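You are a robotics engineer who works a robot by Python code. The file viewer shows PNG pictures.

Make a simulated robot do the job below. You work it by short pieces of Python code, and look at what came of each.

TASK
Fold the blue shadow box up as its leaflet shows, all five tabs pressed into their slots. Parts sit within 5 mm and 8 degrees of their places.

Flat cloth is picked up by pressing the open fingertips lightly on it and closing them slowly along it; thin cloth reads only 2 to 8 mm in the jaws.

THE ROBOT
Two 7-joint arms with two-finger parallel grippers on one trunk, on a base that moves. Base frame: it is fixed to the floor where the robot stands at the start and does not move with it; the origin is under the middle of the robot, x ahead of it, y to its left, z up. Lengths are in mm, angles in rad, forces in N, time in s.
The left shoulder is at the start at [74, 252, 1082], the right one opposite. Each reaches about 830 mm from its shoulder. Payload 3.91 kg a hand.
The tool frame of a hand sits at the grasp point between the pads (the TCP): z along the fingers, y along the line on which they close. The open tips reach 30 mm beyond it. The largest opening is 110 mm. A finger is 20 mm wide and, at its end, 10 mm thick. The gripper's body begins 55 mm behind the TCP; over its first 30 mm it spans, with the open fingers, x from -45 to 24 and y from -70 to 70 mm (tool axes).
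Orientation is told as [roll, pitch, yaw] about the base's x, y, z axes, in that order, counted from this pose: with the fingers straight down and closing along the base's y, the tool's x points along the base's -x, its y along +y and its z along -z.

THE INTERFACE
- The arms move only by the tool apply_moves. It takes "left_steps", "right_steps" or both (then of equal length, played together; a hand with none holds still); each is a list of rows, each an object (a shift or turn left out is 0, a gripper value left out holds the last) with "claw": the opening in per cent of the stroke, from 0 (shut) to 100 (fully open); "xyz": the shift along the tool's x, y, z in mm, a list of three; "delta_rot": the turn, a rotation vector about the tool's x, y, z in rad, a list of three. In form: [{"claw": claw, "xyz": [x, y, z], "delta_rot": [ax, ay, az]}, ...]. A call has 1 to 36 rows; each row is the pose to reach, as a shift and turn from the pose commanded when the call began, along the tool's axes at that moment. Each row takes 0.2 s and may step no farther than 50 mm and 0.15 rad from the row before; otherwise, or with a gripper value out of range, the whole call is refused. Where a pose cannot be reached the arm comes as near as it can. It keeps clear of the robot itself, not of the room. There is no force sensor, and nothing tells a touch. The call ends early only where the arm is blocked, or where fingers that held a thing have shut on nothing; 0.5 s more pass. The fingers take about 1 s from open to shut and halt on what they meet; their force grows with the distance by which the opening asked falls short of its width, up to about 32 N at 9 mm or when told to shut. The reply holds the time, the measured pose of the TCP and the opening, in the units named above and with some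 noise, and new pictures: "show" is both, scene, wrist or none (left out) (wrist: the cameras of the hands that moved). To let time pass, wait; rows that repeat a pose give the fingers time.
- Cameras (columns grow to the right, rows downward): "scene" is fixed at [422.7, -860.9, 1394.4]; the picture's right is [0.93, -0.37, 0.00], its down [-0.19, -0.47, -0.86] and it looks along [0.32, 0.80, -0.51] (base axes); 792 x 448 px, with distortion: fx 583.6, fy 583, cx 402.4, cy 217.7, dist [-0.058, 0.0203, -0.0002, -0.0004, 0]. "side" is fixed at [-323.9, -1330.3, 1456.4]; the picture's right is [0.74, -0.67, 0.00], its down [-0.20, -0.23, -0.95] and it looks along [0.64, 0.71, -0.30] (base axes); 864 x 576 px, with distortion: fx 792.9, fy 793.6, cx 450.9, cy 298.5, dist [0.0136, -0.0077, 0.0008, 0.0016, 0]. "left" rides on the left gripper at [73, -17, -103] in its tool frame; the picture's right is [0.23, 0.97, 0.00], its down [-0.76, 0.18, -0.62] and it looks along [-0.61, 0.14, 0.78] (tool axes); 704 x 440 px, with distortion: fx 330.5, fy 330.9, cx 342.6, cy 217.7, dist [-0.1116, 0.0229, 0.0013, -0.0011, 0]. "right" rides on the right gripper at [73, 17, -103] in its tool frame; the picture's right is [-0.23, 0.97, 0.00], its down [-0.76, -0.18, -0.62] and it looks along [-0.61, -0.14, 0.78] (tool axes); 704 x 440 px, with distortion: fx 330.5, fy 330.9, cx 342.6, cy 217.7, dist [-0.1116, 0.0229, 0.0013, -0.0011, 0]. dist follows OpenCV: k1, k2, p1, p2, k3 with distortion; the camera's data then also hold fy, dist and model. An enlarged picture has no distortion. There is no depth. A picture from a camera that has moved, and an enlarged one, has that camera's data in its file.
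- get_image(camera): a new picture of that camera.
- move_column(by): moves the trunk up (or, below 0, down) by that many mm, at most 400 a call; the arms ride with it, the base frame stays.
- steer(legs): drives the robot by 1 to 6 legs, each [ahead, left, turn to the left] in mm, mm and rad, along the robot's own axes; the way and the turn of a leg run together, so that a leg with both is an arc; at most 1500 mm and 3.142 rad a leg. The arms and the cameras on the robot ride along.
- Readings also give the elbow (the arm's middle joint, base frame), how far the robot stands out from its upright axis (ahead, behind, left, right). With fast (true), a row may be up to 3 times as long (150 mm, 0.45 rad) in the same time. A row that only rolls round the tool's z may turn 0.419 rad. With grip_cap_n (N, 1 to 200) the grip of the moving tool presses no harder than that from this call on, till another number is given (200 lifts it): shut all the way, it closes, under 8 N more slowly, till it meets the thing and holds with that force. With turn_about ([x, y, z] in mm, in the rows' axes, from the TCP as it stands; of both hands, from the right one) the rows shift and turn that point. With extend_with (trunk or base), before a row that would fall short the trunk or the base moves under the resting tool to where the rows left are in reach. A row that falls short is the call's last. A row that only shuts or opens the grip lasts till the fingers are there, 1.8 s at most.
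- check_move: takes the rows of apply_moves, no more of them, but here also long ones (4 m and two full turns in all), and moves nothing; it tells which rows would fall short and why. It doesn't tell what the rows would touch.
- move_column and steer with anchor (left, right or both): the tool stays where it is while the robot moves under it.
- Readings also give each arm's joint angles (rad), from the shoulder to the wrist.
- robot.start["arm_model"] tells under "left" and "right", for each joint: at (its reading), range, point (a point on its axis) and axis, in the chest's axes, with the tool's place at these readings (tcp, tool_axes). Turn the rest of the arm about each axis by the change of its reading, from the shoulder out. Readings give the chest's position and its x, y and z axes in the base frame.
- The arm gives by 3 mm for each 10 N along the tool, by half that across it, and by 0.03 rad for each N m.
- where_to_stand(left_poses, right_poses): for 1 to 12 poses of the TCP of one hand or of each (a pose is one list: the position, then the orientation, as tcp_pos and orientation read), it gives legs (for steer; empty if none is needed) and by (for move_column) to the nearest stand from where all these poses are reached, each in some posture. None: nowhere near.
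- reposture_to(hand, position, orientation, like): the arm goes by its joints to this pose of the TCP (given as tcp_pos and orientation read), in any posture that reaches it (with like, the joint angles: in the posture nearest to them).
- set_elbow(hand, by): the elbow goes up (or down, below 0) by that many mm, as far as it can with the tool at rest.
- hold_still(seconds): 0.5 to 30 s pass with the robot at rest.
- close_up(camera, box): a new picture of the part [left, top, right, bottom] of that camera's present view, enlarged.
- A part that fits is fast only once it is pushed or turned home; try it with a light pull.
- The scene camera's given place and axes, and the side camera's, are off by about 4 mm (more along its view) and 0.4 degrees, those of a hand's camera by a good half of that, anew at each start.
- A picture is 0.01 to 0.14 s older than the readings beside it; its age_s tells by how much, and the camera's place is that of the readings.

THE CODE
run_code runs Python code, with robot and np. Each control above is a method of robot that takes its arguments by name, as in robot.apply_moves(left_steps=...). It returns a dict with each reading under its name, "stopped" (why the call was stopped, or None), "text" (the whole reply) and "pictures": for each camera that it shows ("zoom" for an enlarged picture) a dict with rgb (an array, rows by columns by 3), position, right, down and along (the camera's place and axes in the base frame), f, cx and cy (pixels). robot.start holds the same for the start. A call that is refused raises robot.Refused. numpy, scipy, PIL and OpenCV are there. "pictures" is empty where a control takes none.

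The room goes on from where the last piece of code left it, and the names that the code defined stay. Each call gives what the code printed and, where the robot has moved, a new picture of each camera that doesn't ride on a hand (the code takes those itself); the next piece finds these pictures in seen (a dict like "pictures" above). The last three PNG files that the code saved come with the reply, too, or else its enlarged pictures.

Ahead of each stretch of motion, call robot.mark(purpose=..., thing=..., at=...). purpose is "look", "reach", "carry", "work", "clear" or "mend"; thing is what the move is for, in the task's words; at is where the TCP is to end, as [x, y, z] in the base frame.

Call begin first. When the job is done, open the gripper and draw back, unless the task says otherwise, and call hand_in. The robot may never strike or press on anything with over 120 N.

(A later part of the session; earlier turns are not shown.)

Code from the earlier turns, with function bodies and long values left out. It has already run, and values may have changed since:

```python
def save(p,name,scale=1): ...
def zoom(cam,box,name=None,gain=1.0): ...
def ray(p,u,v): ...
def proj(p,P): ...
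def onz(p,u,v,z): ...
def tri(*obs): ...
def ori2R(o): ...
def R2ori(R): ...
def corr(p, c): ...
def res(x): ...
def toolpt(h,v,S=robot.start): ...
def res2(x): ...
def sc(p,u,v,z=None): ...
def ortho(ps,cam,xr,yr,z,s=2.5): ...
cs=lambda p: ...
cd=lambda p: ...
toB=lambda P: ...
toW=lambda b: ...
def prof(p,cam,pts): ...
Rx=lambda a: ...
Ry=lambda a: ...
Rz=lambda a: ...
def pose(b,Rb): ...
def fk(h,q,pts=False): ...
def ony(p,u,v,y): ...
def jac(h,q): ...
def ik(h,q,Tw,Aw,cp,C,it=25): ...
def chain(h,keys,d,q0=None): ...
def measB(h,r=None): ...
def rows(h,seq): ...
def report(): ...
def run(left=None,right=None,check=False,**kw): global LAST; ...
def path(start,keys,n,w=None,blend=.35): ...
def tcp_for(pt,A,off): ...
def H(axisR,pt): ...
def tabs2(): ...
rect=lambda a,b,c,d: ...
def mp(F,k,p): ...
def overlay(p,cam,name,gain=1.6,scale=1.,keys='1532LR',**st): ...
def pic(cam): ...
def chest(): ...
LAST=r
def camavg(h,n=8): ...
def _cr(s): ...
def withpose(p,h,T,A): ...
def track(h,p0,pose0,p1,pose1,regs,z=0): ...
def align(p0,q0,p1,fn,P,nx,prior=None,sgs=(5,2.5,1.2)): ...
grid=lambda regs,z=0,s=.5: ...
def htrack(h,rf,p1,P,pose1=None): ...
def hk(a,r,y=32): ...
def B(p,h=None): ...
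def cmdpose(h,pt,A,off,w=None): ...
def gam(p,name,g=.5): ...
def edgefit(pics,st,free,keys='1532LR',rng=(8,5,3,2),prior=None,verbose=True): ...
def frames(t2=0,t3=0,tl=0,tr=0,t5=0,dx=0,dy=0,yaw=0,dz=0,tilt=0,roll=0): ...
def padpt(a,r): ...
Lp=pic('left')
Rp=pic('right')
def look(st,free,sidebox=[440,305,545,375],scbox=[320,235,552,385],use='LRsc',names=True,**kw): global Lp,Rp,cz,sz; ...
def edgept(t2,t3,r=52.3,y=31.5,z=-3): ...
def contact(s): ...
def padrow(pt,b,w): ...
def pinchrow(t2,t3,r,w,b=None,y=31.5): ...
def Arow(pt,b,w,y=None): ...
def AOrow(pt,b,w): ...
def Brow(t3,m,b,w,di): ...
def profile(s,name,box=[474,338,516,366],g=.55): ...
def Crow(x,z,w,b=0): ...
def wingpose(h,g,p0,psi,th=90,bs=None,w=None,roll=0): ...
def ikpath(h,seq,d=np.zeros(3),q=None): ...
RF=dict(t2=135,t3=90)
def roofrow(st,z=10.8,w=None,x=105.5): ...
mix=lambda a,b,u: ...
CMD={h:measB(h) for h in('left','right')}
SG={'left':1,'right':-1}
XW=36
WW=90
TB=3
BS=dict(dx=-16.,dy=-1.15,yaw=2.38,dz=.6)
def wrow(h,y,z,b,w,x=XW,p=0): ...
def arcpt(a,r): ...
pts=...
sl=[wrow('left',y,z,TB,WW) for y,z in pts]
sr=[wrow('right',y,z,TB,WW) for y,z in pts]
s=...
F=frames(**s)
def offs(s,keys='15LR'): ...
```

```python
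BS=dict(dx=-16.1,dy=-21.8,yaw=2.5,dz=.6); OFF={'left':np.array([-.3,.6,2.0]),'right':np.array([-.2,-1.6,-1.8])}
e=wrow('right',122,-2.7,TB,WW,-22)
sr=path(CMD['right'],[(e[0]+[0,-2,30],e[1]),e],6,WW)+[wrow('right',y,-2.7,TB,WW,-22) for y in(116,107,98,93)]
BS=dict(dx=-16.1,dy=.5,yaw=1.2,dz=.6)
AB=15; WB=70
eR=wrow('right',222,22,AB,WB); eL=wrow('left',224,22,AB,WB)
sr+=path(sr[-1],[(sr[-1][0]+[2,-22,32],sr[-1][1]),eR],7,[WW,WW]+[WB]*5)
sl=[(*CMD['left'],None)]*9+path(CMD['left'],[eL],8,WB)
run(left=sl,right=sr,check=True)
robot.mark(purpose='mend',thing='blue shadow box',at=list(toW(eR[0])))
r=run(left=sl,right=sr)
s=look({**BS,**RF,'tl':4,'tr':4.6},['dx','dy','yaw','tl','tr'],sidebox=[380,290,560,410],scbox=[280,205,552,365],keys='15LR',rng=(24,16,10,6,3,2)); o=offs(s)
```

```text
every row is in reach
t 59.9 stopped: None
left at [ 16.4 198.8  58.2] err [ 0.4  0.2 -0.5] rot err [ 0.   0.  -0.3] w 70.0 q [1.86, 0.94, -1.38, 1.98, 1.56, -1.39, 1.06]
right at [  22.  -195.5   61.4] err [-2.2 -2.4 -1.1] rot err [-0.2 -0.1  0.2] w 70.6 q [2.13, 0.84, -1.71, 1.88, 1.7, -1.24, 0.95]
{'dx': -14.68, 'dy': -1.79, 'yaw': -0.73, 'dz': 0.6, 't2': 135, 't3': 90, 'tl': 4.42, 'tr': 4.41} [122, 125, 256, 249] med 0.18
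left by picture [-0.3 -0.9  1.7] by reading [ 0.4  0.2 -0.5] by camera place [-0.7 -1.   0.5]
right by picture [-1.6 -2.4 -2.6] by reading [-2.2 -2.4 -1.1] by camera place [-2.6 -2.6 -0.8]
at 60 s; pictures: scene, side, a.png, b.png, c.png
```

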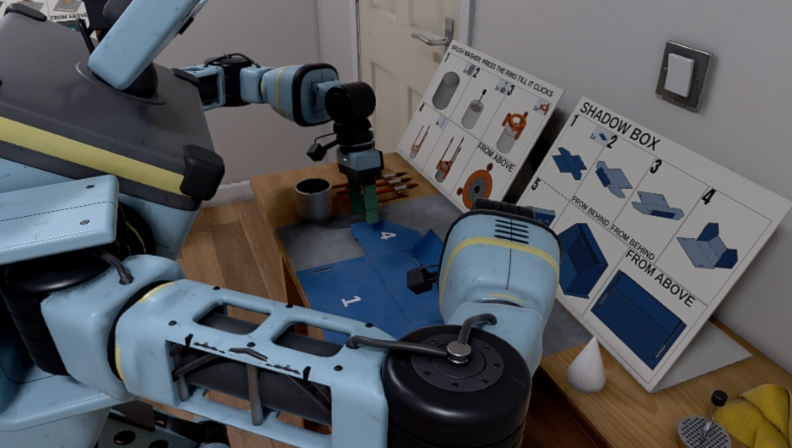

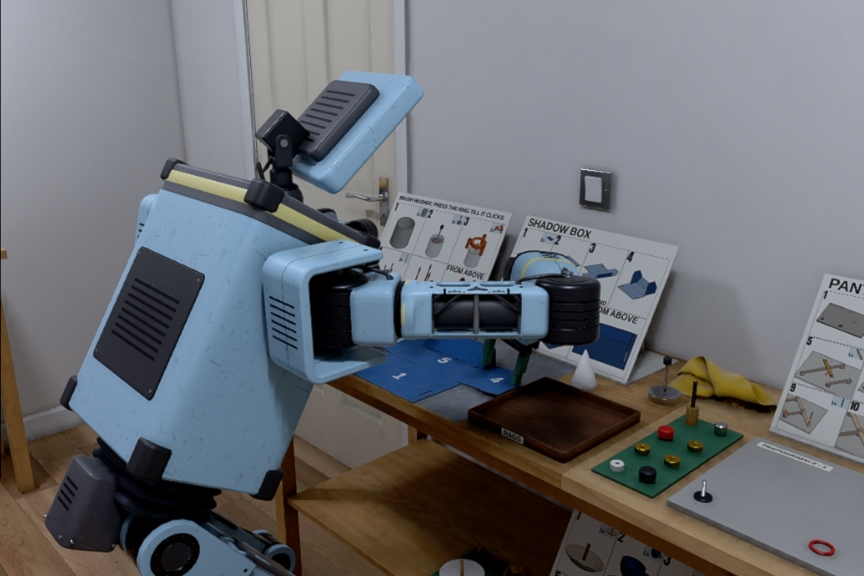

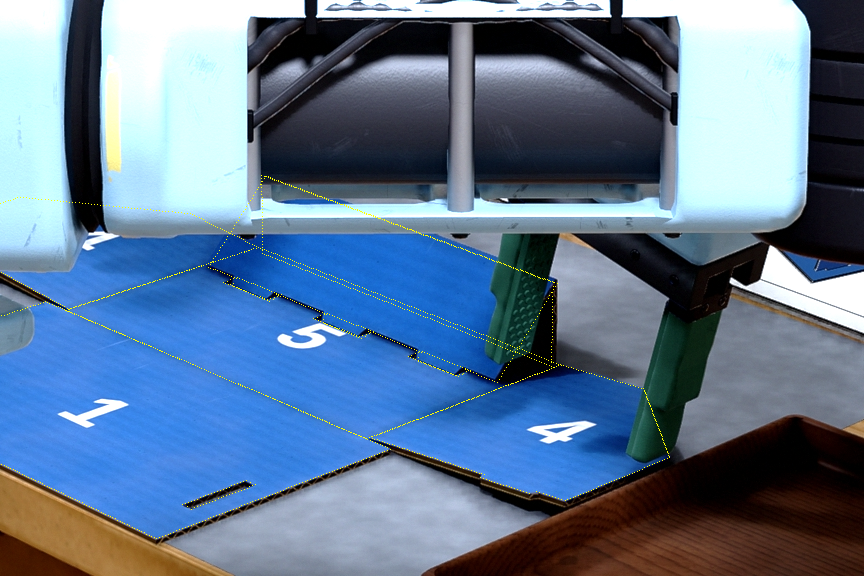

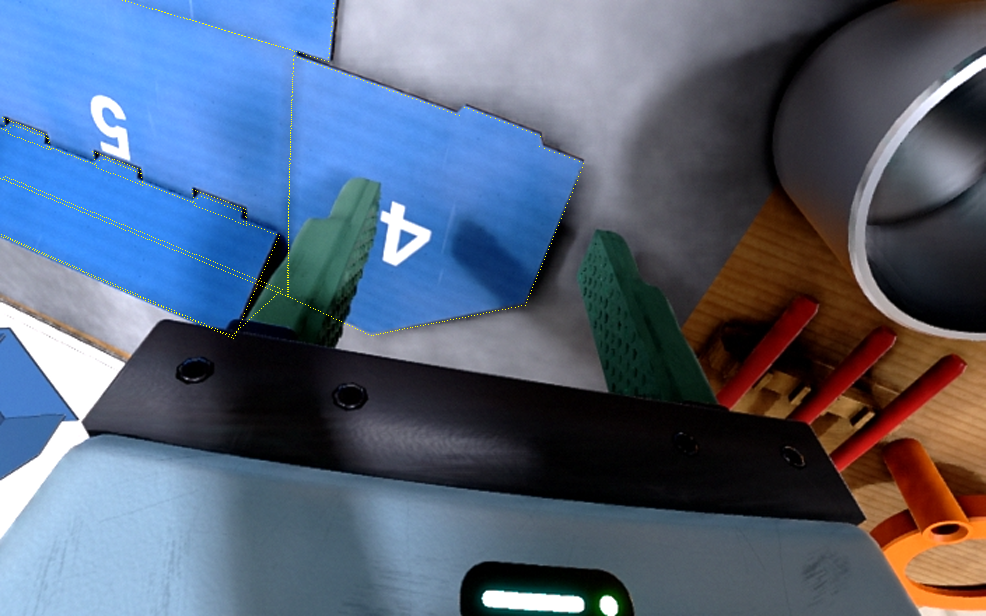

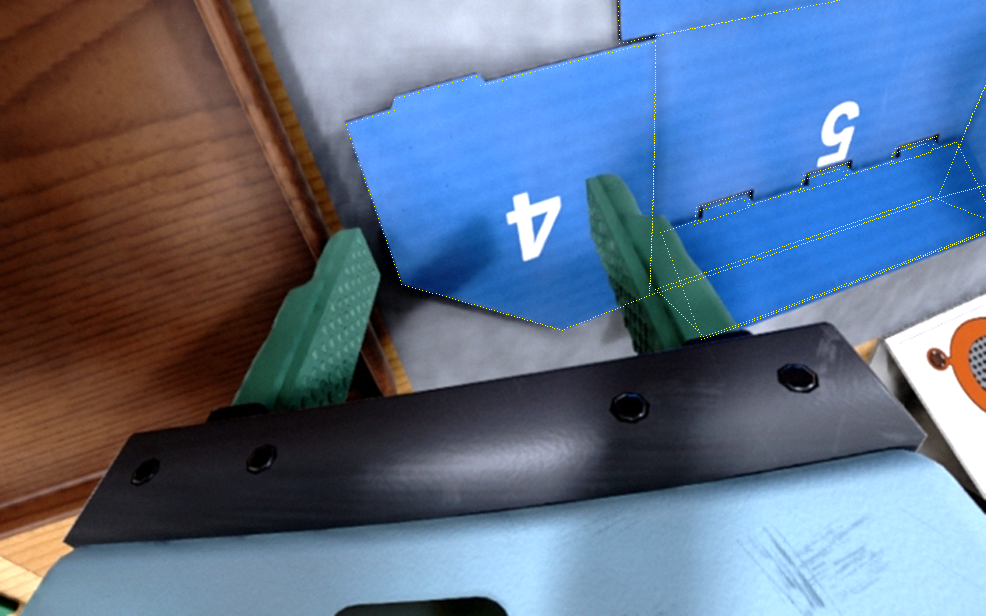

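```python
BS=dict(dx=-14.7,dy=-1.8,yaw=-.73,dz=.6); OFF={'left':np.array([-.3,-.5,1.3]),'right':np.array([-1.7,-2.4,-2.1])}; ROFF={'left':Rz(.3)@Ry(.1),'right':Rz(0.)}
cp,C=chest()
for d in(-45,-65):
  for g,p0 in [((40,90),22),((40,90),30),((50,85),30)]:
    txt=''
    for h in('right','left'):
        seq=[wingpose(h,g,0,0)]+[wingpose(h,g,p0,ps,bs=mix(BS,dict(dz=.6),ps/90)) for ps in (0,25,45,60,75,90)]
        o=ikpath(h,seq,np.array([d,0,0.])); txt+=' | %s start e%.0f m%.2f end e%.0f m%.2f wx %.0f'%(h[0],o[1][0],o[1][1],o[-1][0],o[-1][1],o[-1][3][5][0])+str(o[-1][2].round(1).tolist())
    print(d,g,p0,txt)
for sh in(45,65):
  for g,p0 in [((40,90),22),((40,90),30)]:
    print(sh,g,p0)
    q={h:[wingpose(h,g,0,0)]+[wingpose(h,g,p0,ps,bs=mix(BS,dict(dz=.6,dx=sh),ps/90)) for ps in (0,25,45,60,75,83,90)] for h in SG}
    run(left=q['left'],right=q['right'],check=True)
```

```text
-45 (40, 90) 22  | r start e0 m0.31 end e0 m0.10 wx 438[2.2, 0.2, -2.3, 2.4, 0.2, -1.9, 2.4] | l start e0 m0.25 end e0 m0.02 wx 430[2.1, 0.3, -2.3, 2.4, 0.1, -2.0, 2.3]
-45 (40, 90) 30  | r start e0 m0.22 end e0 m0.10 wx 449[2.3, 0.2, -2.3, 2.4, 0.3, -1.8, 2.4] | l start e0 m0.17 end e0 m0.07 wx 442[2.2, 0.3, -2.3, 2.4, 0.3, -1.8, 2.4]
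-45 (50, 85) 30  | r start e0 m0.21 end e0 m0.09 wx 454[2.3, 0.2, -2.3, 2.4, 0.4, -1.7, 2.4] | l start e0 m0.17 end e0 m0.06 wx 447[2.2, 0.3, -2.3, 2.5, 0.3, -1.8, 2.4]
-65 (40, 90) 22  | r start e0 m0.29 end e0 m0.16 wx 438[2.2, 0.3, -2.3, 2.4, 0.1, -1.8, 2.3] | l start e0 m0.23 end e0 m0.09 wx 430[2.1, 0.3, -2.3, 2.4, 0.1, -1.9, 2.3]
-65 (40, 90) 30  | r start e0 m0.19 end e0 m0.14 wx 449[2.2, 0.3, -2.3, 2.4, 0.3, -1.7, 2.3] | l start e0 m0.15 end e0 m0.12 wx 442[2.2, 0.3, -2.3, 2.4, 0.3, -1.8, 2.3]
-65 (50, 85) 30  | r start e0 m0.17 end e0 m0.14 wx 454[2.3, 0.3, -2.3, 2.4, 0.3, -1.7, 2.3] | l start e0 m0.14 end e0 m0.11 wx 447[2.2, 0.3, -2.2, 2.4, 0.3, -1.8, 2.3]
45 (40, 90) 22
every row is in reach
45 (40, 90) 30
every row is in reach
65 (40, 90) 22
every row is in reach
65 (40, 90) 30
every row is in reach
at 60 s; pictures: scene, side
```

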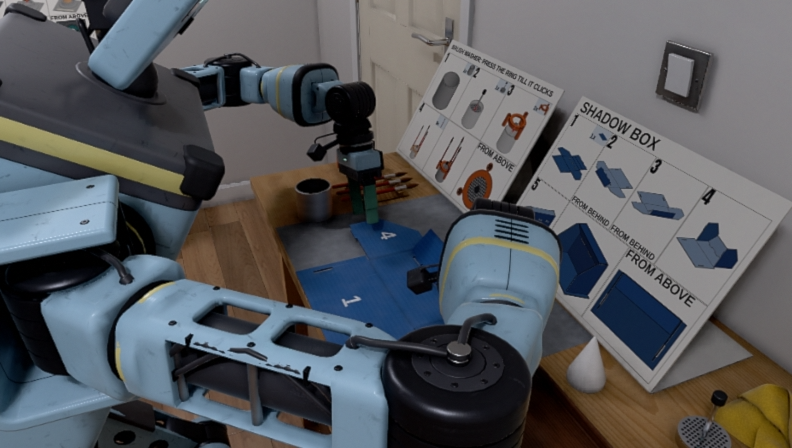

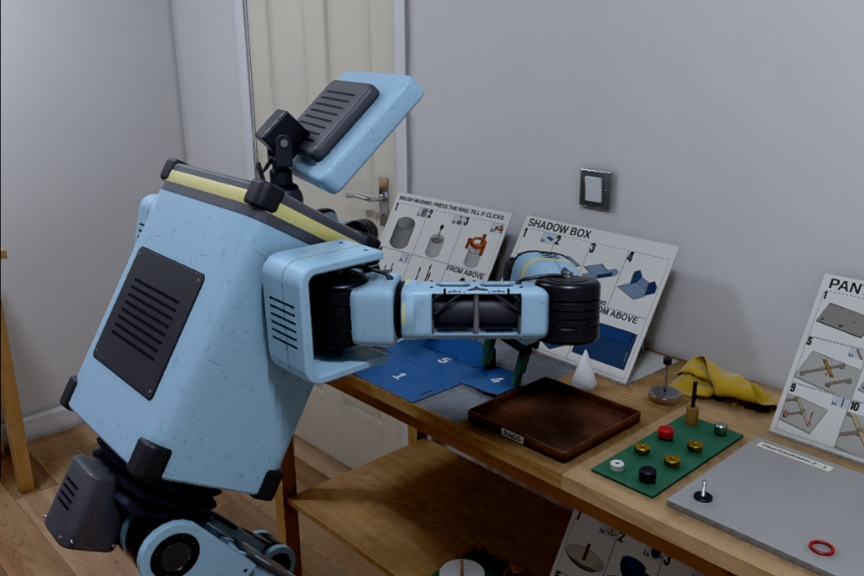

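```python
robot.mark(purpose='reach',thing='wings 4 of the shadow box',at=list(toW(CMD['left'][0])))
LAST=robot.steer(legs=[[-60,8,0]],anchor='both'); print(LAST['text']); report()
s=look({**BS,**RF,'tl':4.4,'tr':4.4},['dx','dy','yaw','tl','tr'],sidebox=[350,290,560,410],scbox=[280,205,552,365],keys='15LR'); o=offs(s)
```

```text
t: 61.8
left_tcp_pos: [710.9, 68.0, 863.2]
left_orientation: [-0.26, 0.003, 0.052]
left_grip_width: 70.0
left_joint angles: [1.892, 0.812, -1.389, 1.731, 1.58, -1.407, 0.948]
left_elbow: [498.0, 339.4, 1035.1]
right_tcp_pos: [729.3, -324.3, 863.3]
right_orientation: [0.258, -0.001, 0.063]
right_grip_width: 70.6
right_joint angles: [2.115, 0.74, -1.693, 1.618, 1.752, -1.267, 0.777]
right_elbow: [513.1, -586.3, 1082.3]
trunk travel left (down, up): [-349.0, 166.0]
robot x, y, heading: [173.0, -134.6, -0.002]
stands out: [610.0, 306.0, 545.0, 526.0]
chest position: [232.1, -131.5, 1094.4]
chest axes: [[0.8587, -0.0011, -0.5124], [0.0014, 1.0, 0.0001], [0.5124, -0.0008, 0.8587]]
left at [ 17.9 196.9  60.8] err [ 1.8 -1.6  2.1] rot err [ 0.1  0.  -0.3] w 70.0 q [1.89, 0.81, -1.39, 1.73, 1.58, -1.41, 0.95]
right at [  24.1 -195.7   60.9] err [-0.1 -2.7 -1.6] rot err [-0.2 -0.1  0.3] w 70.6 q [2.12, 0.74, -1.69, 1.62, 1.75, -1.27, 0.78]
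{'dx': -14.18, 'dy': -1.72, 'yaw': -0.61, 'dz': 0.6, 't2': 135, 't3': 90, 'tl': 4.41, 'tr': 4.27} [129, 127, 383, 256] med 0.16
left by picture [ 1.5 -1.2  1.8] by reading [ 1.8 -1.6  2.1] by camera place [ 1.8 -1.3  1.5]
right by picture [ 1.2 -2.8 -2.9] by reading [-0.1 -2.7 -1.6] by camera place [ 1.1 -2.5 -0.7]
at 62 s; pictures: scene, side, a.png, b.png, c.png
```

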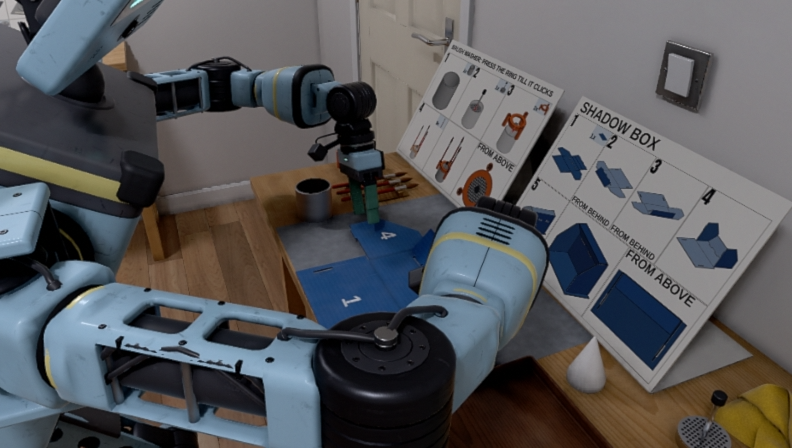

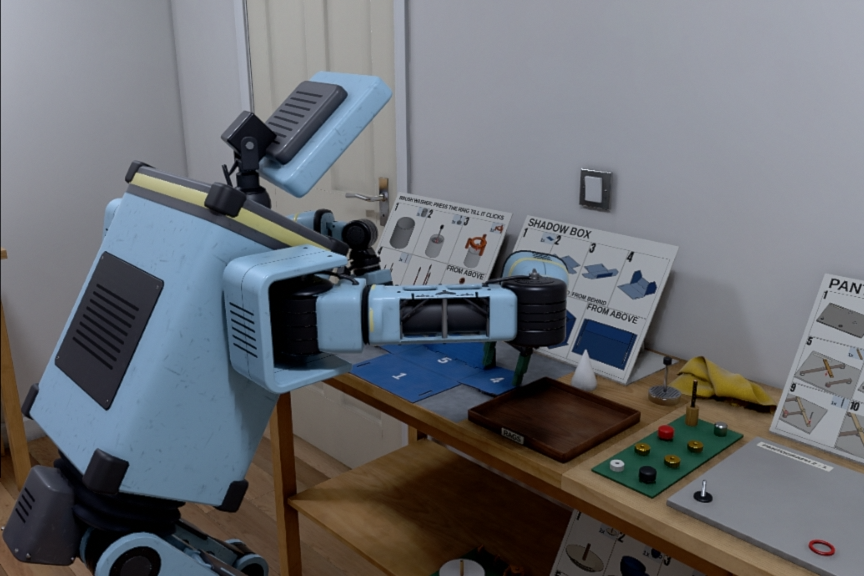

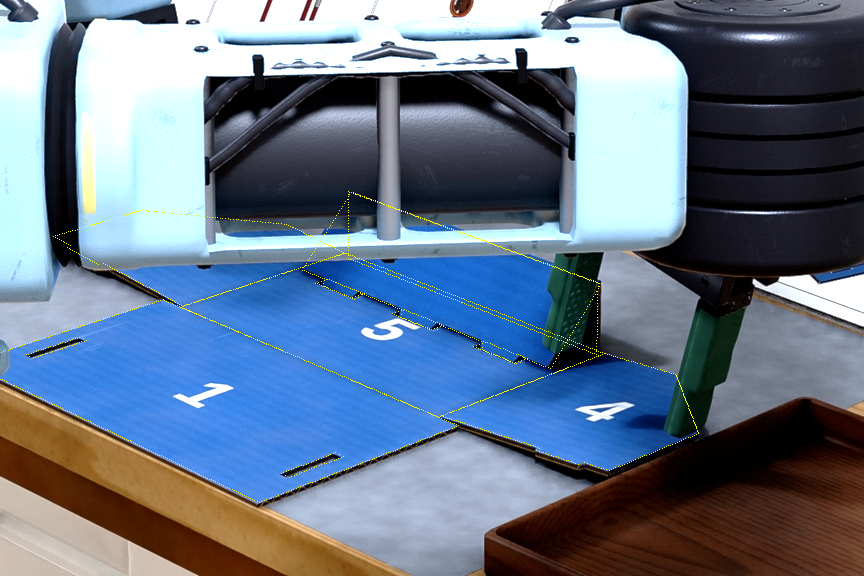

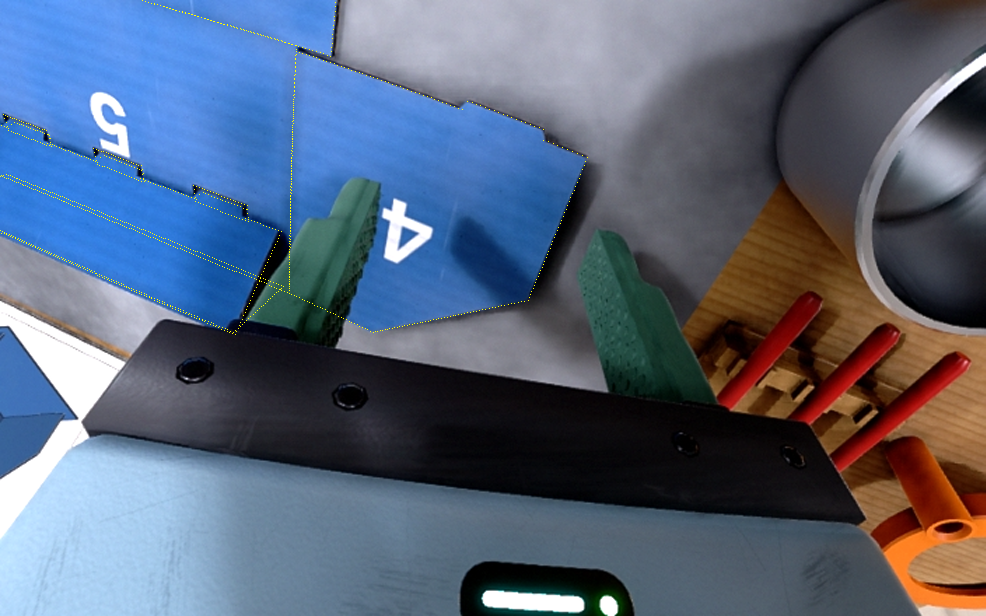

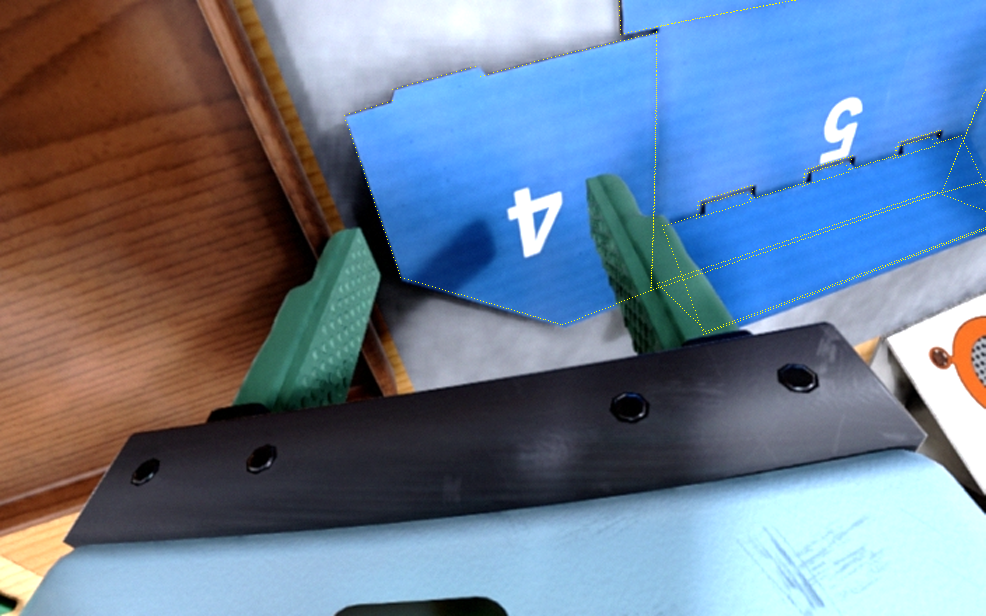

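```python
BS=dict(dx=-14.4,dy=-1.75,yaw=-.66,dz=.6); OFF={'left':np.array([1.6,-1.3,1.7]),'right':np.array([.8,-2.7,-1.7])}; ROFF={'left':Rz(.3),'right':Rz(-.2)@Rx(.15)}
def wr(h,y,z,b,w,m=0,x=XW,p=0):
    sg=SG[h]; T,A,w=cmdpose(h,[x,sg*y,z],Rx(-sg*b)@Ry(p),[0,sg*w/2,30-m],w); return (T,ROFF[h]@A,w)
def wedge(a,r): a=np.radians(a); return (101+r*np.cos(a)+1.5*np.sin(a),-1.5+r*np.sin(a)-1.5*np.cos(a))
Q={}
for h in SG:
    Q[h]=[wr(h,222.5,19,14,60),wr(h,221,13,13,50),wr(h,219,5,13,50),wr(h,217.2,-1,13,50),wr(h,214.8,-1.3,13,50),wr(h,211.8,-1.2,13,50)]
    Q[h]+=[wr(h,*wedge(a,r),13,50,7) for a,r in[(6.5,111.8),(12,111.6),(20,111.4),(30,111.2),(41,111),(52,110),(60,108.5),(64,107)]]
run(left=Q['left'],right=Q['right'],check=True)
robot.mark(purpose='work',thing='wings 4 of the shadow box',at=list(toW(Q['left'][-1][0])))
r=run(left=Q['left'],right=Q['right'])
s=look({**BS,**RF,'tl':66,'tr':66},['dx','dy','yaw','tl','tr'],sidebox=[350,290,560,410],scbox=[280,185,552,345],keys='15LR',rng=(16,10,6,3,2))
```

```text
every row is in reach
t 65.0 stopped: None
left at [ 21.9 127.8 119.8] err [ 0.4 -1.4 -1.2] rot err [ 0.2  0.3 -0.3] w 50.1 q [2.02, 0.62, -1.37, 1.66, 1.62, -1.53, 1.06]
right at [  18.9 -131.5  121.5] err [-0.4 -2.  -2.9] rot err [-0.3 -0.3  0.3] w 50.6 q [2.22, 0.61, -1.64, 1.64, 1.78, -1.36, 0.99]
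{'dx': -14.53, 'dy': -1.12, 'yaw': -0.47, 'dz': 0.6, 't2': 135, 't3': 90, 'tl': 65.08, 'tr': 64.62} [162, 177, 354, 113] med 0.19
at 65 s; pictures: scene, side, a.png, b.png, c.png
```

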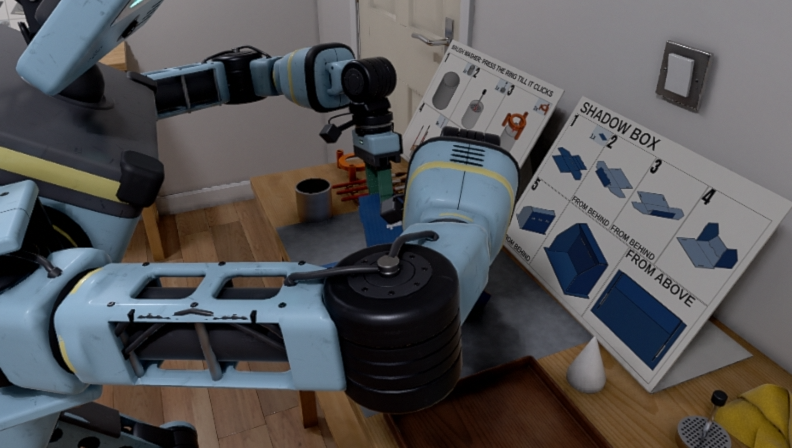

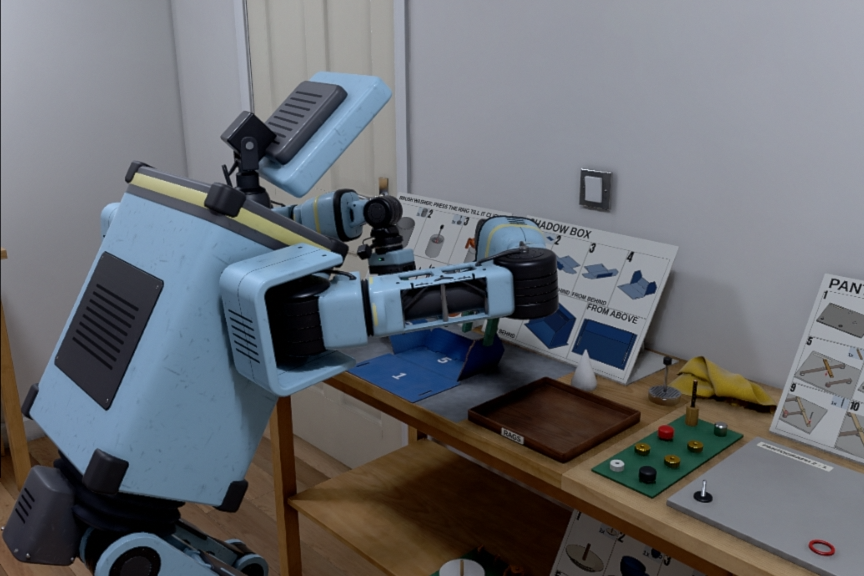

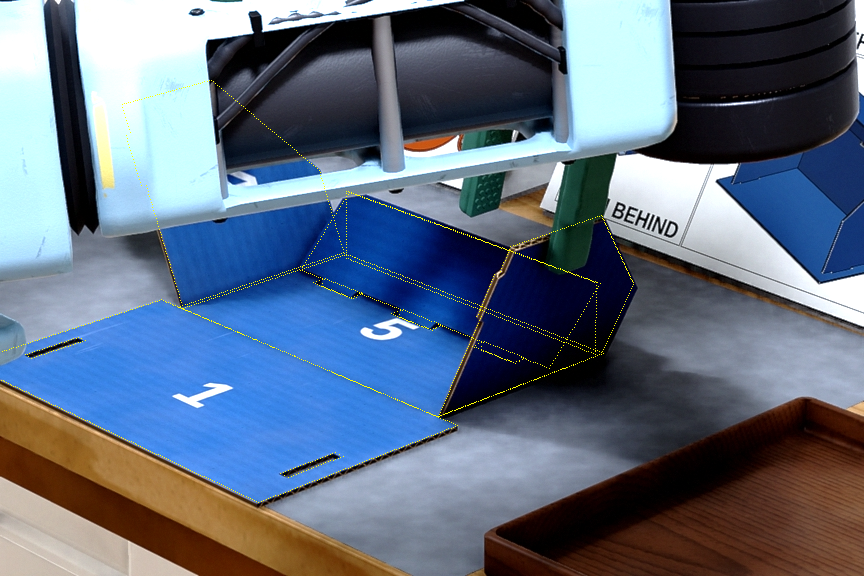

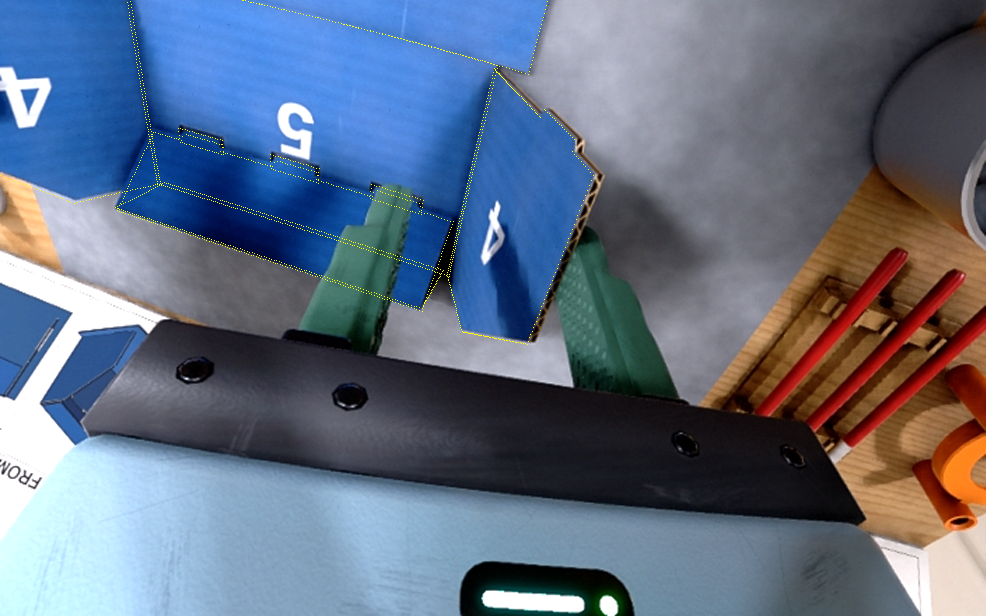

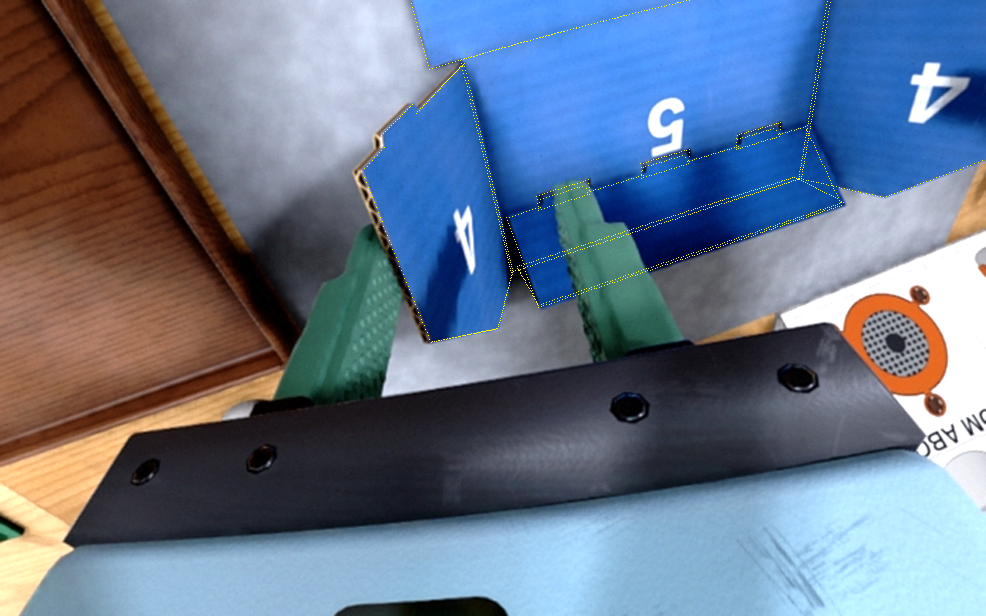

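```python
BS=dict(dx=-14.5,dy=-1.2,yaw=-.5,dz=.6); OFF={'left':np.array([1.,-1.3,.8]),'right':np.array([.2,-2.3,-2.])}
for h in SG:
    Q[h]=[wr(h,*wedge(a,115),b,w,m,x,p) for a,b,w,m,x,p in[(67,13,46,18,36,2),(71,12,38,22,36.5,8),(76,10,30,29,38,15),(81,7,22,38,42,22),(85,4,15,48,47.5,27),(88,1.5,12,56,52,29.5),(89.5,0,12,59,54,30)]]
run(left=Q['left'],right=Q['right'],check=True)
robot.mark(purpose='work',thing='wings 4 of the shadow box',at=list(toW(Q['left'][-1][0])))
r=run(left=Q['left'],right=Q['right'])
s=look({**BS,**RF,'tl':89.5,'tr':89.5},['dx','dy','yaw','tl','tr'],sidebox=[350,290,560,410],scbox=[280,185,552,345],keys='15LR',rng=(16,10,6,3,2)); o=offs(s)
```

```text
every row is in reach
t 66.9 stopped: None
left at [26.  96.9 89.6] err [ 1.1 -0.4  1.4] rot err [ 0.1 -0.  -0.2] w 12.1 q [2.06, 0.23, -1.58, 1.01, 1.93, -1.88, 0.87]
right at [ 23.2 -99.1  89.8] err [-0.7 -2.3 -1.2] rot err [-0.2 -0.3  0.1] w 12.3 q [2.14, 0.19, -1.73, 0.98, 2.04, -1.83, 0.78]
{'dx': -14.23, 'dy': -1.16, 'yaw': -1.05, 'dz': 0.6, 't2': 135, 't3': 90, 'tl': 89.36, 'tr': 88.91} [109, 97, 381, 144] med 0.19
left by picture [ 2.  -1.6  1.4] by reading [ 1.1 -0.4  1.4] by camera place [ 1.4 -1.9  0.2]
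right by picture [-1.  -3.1 -1.3] by reading [-0.7 -2.3 -1.2] by camera place [-0.3 -3.9 -0. ]
at 67 s; pictures: scene, side, a.png, b.png, c.png
```

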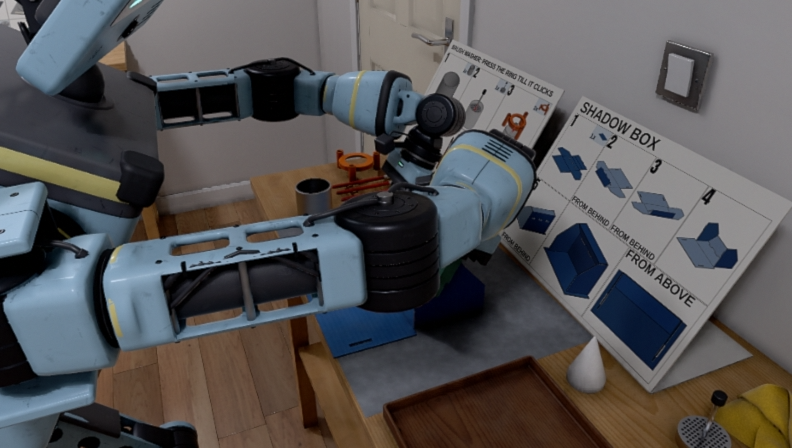

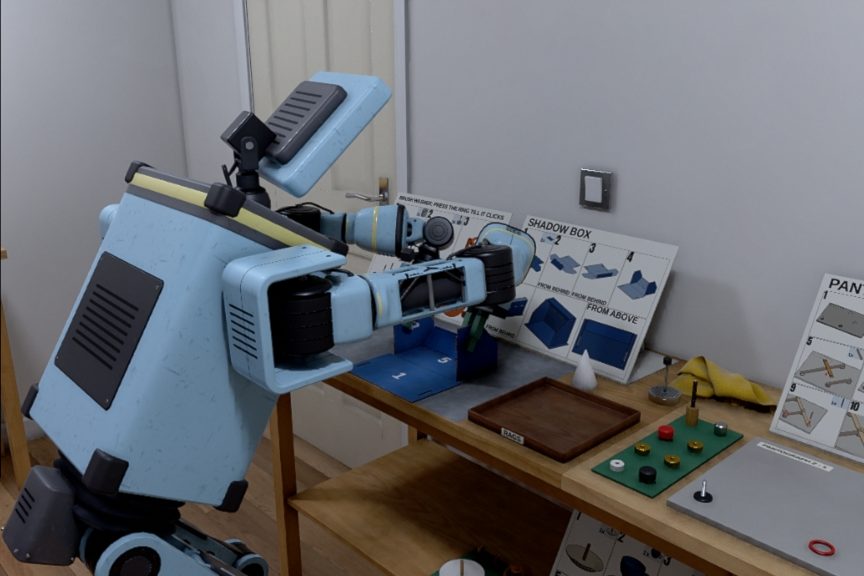

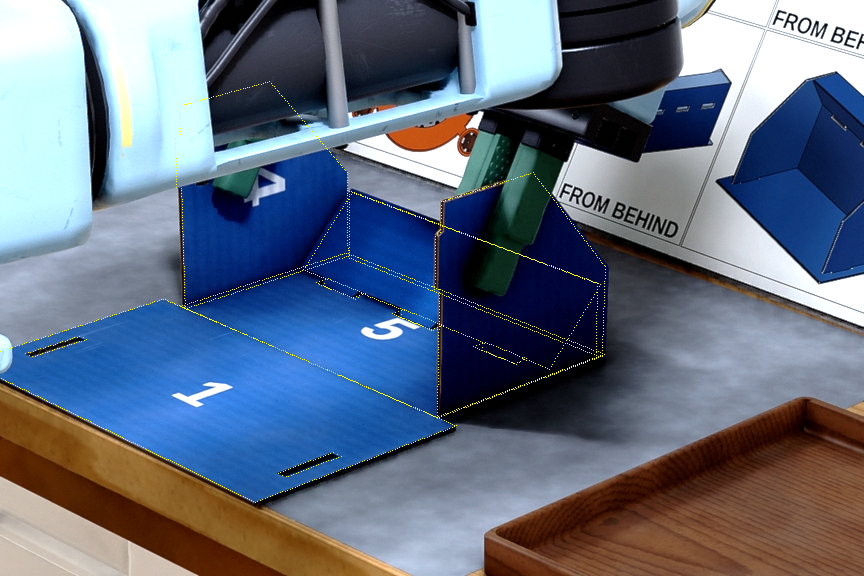

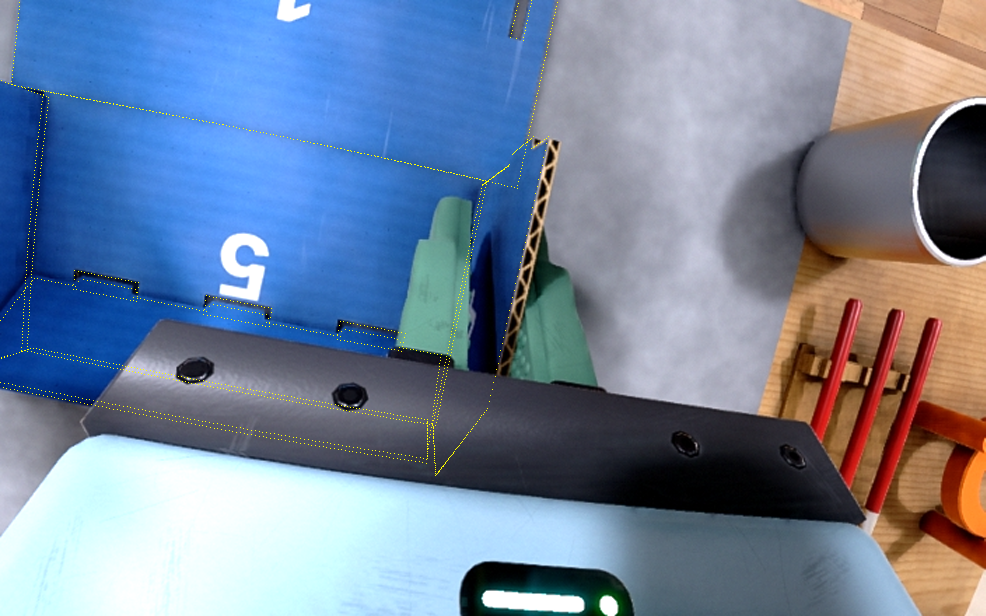

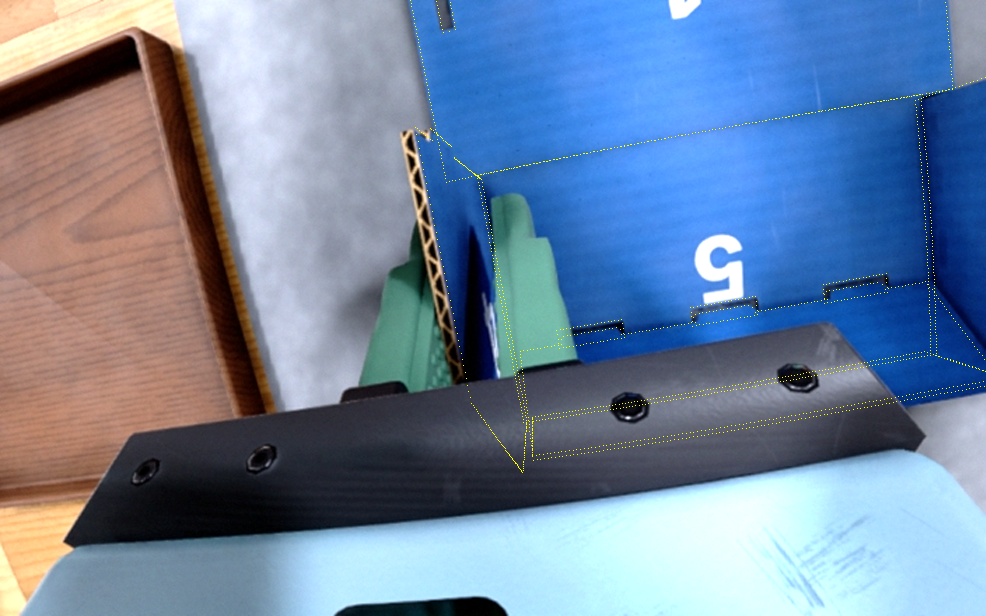

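```python
BS=dict(dx=-14.3,dy=-1.2,yaw=-.9,dz=.6); OFF={'left':np.array([1.3,-1.3,1.]),'right':np.array([-.5,-2.8,-1.])}; ROFF={'left':Rz(.2)@Rx(-.1),'right':Rz(-.1)@Rx(.2)@Ry(.3)}
GP=(39.5,90)
def grow(h,psi,bs,w=0,dz=0,dy=0):
    T,A,_=wingpose(h,GP,30,psi,bs=bs); return (T+[0,dy,dz],ROFF[h]@A,w)
for h in SG: Q[h]=[grow(h,0,BS,7,dy=-2*SG[h]),grow(h,0,BS,0),grow(h,0,BS,0)]
robot.mark(purpose='reach',thing='wings 4 of the shadow box',at=list(toW(Q['left'][-1][0])))
r=run(left=Q['left'],right=Q['right'])
FIN=dict(dx=0,dy=0,yaw=0,dz=.6)
assert all(.3<LAST[h+'_grip_width']<3.6 for h in SG) and not LAST['stopped']
for h in SG: Q[h]=[grow(h,ps,mix(BS,FIN,min(1,ps/70)),dz=.7) for ps in(2.5,8,15,23,31,39,47,55,63,70,76,80,82)]
run(left=Q['left'],right=Q['right'],check=True)
robot.mark(purpose='work',thing='panel 5 of the shadow box',at=list(toW(Q['left'][-1][0])))
r=run(left=Q['left'],right=Q['right'])
s=look({**FIN,**RF,'tl':90,'tr':90,'t5':82},['dx','dy','yaw','tl','tr','t5','tilt'],sidebox=[330,280,510,410],scbox=[280,185,552,365],keys='15LR',rng=(16,10,6,3,2))
```

```text
t 67.6 stopped: None
left at [26.1 98.3 88.7] err [ 0.6 -2.1  0.6] rot err [-0.  -0.1 -0.3] w 2.4 q [2.06, 0.23, -1.58, 1.02, 1.93, -1.89, 0.85]
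right at [  23.2 -101.2   89. ] err [-0.9 -1.2 -1.1] rot err [-0.  -0.2  0.1] w 2.5 q [2.13, 0.2, -1.73, 0.97, 2.04, -1.84, 0.78]
every row is in reach
t 70.6 stopped: None
left at [-84.3 101.   52.4] err [ 0.7 -1.3  1.9] rot err [ 0.  -0.  -0.9] w 2.2 q [2.06, 0.48, -1.98, 2.41, 0.4, -1.74, 2.04]
right at [ -83.  -101.5   51. ] err [ 0.1 -3.3 -1.5] rot err [0.2 0.  0.7] w 2.3 q [2.2, 0.45, -2.11, 2.4, 0.42, -1.6, 2.12]
{'dx': 0.13, 'dy': 0.01, 'yaw': -0.04, 'dz': 0.6, 't2': 135, 't3': 90, 'tl': 88.98, 'tr': 89.52, 't5': 79.98, 'tilt': 0.19} [98, 104, 296, 133] med 0.33
at 71 s; pictures: scene, side, a.png, b.png, c.png
```

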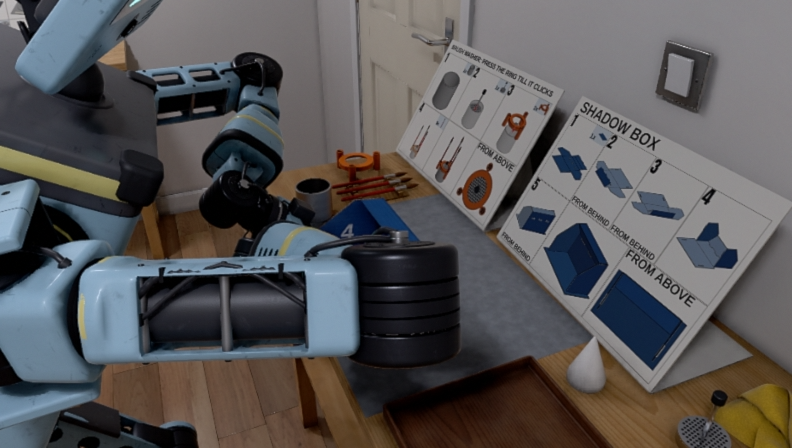

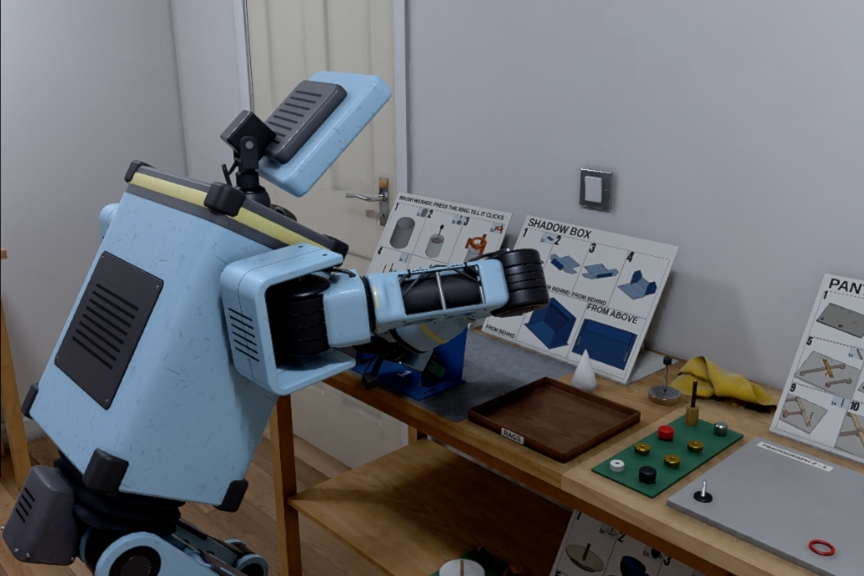

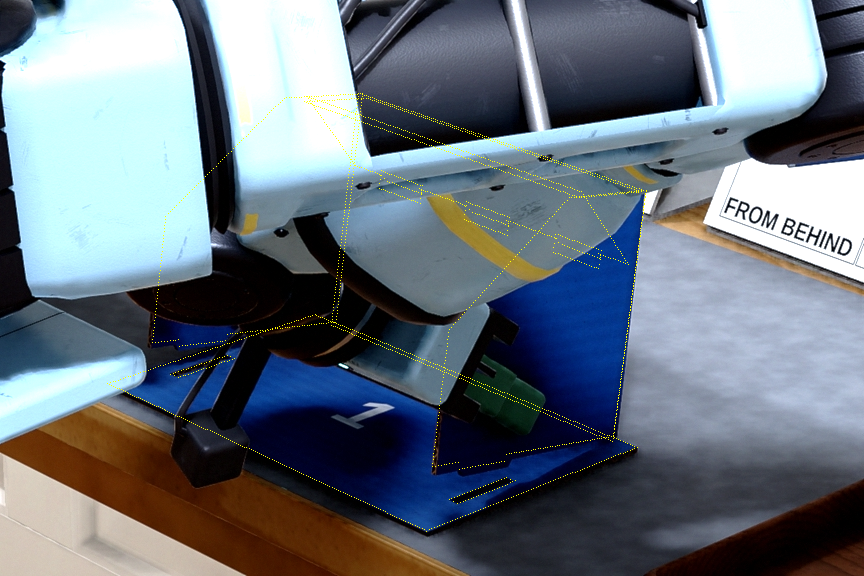

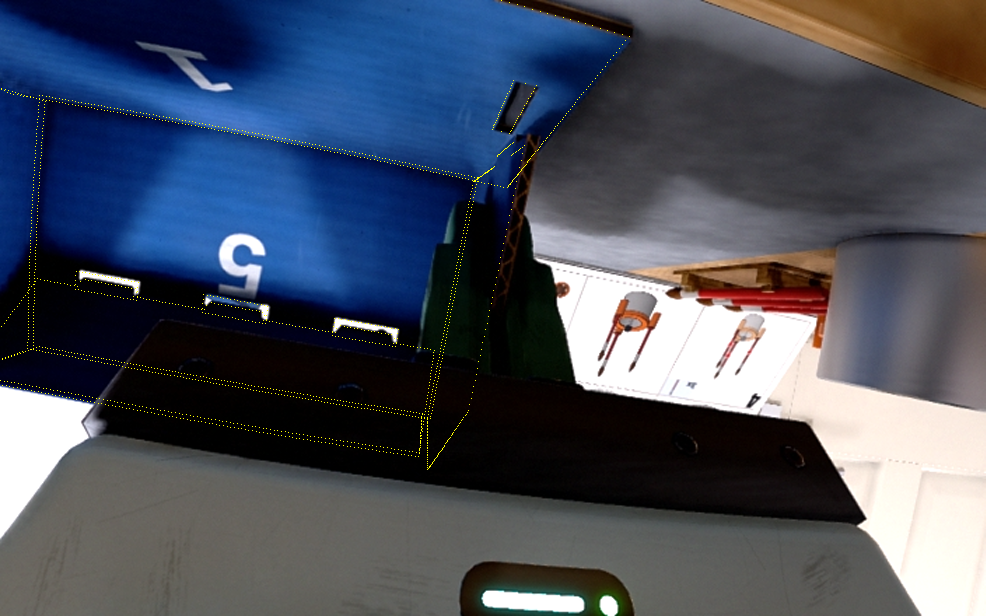

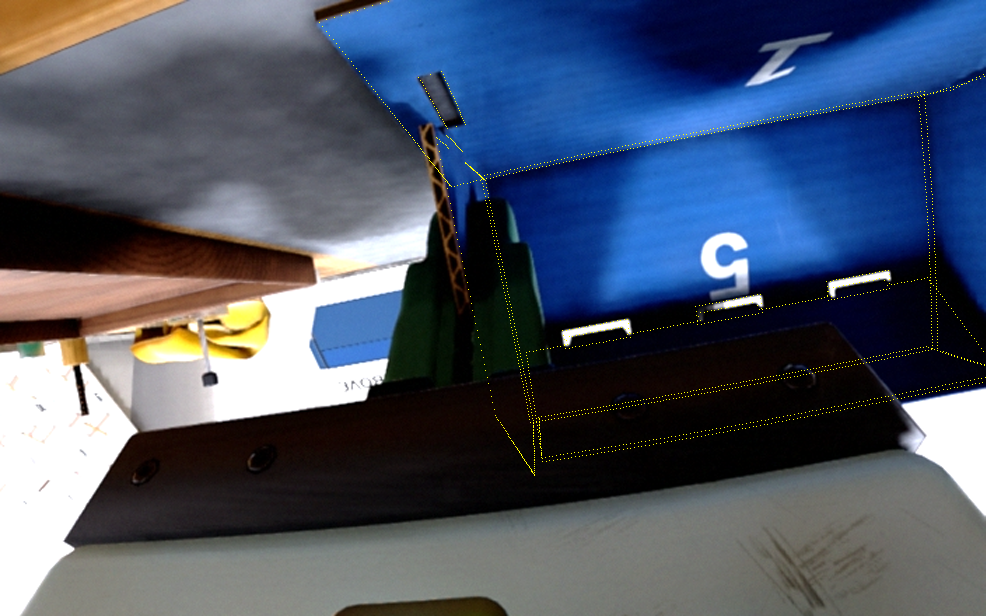

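```python
zl=zoom('left',[300,20,460,140]); zr=zoom('right',[220,10,380,140]); zs2=zoom('side',[410,365,470,405])
fl=edgefit([(Lp,'left'),(zl,'left')],s,['dx','dy','dz','yaw','roll','tilt','tl','t5'],keys='15L',rng=(3,2,1.5))
fr=edgefit([(Rp,'right'),(zr,'right')],s,['dx','dy','dz','yaw','roll','tilt','tr','t5'],keys='15R',rng=(3,2,1.5))
gam(zl,'a.png',.45); gam(zr,'b.png',.45); gam(zs2,'c.png',.45)
```

```text
{'dx': -0.25, 'dy': 2.18, 'yaw': 0.99, 'dz': 2.14, 't2': 135, 't3': 90, 'tl': 89.07, 'tr': 89.52, 't5': 81.66, 'tilt': -1.45, 'roll': 0.28} [103, 76] med 0.12
{'dx': -0.85, 'dy': -0.66, 'yaw': -0.37, 'dz': 1.82, 't2': 135, 't3': 90, 'tl': 88.98, 'tr': 89.64, 't5': 81.61, 'tilt': -0.7, 'roll': -0.05} [103, 77] med 0.08
at 71 s; pictures: a.png, b.png, c.png
```

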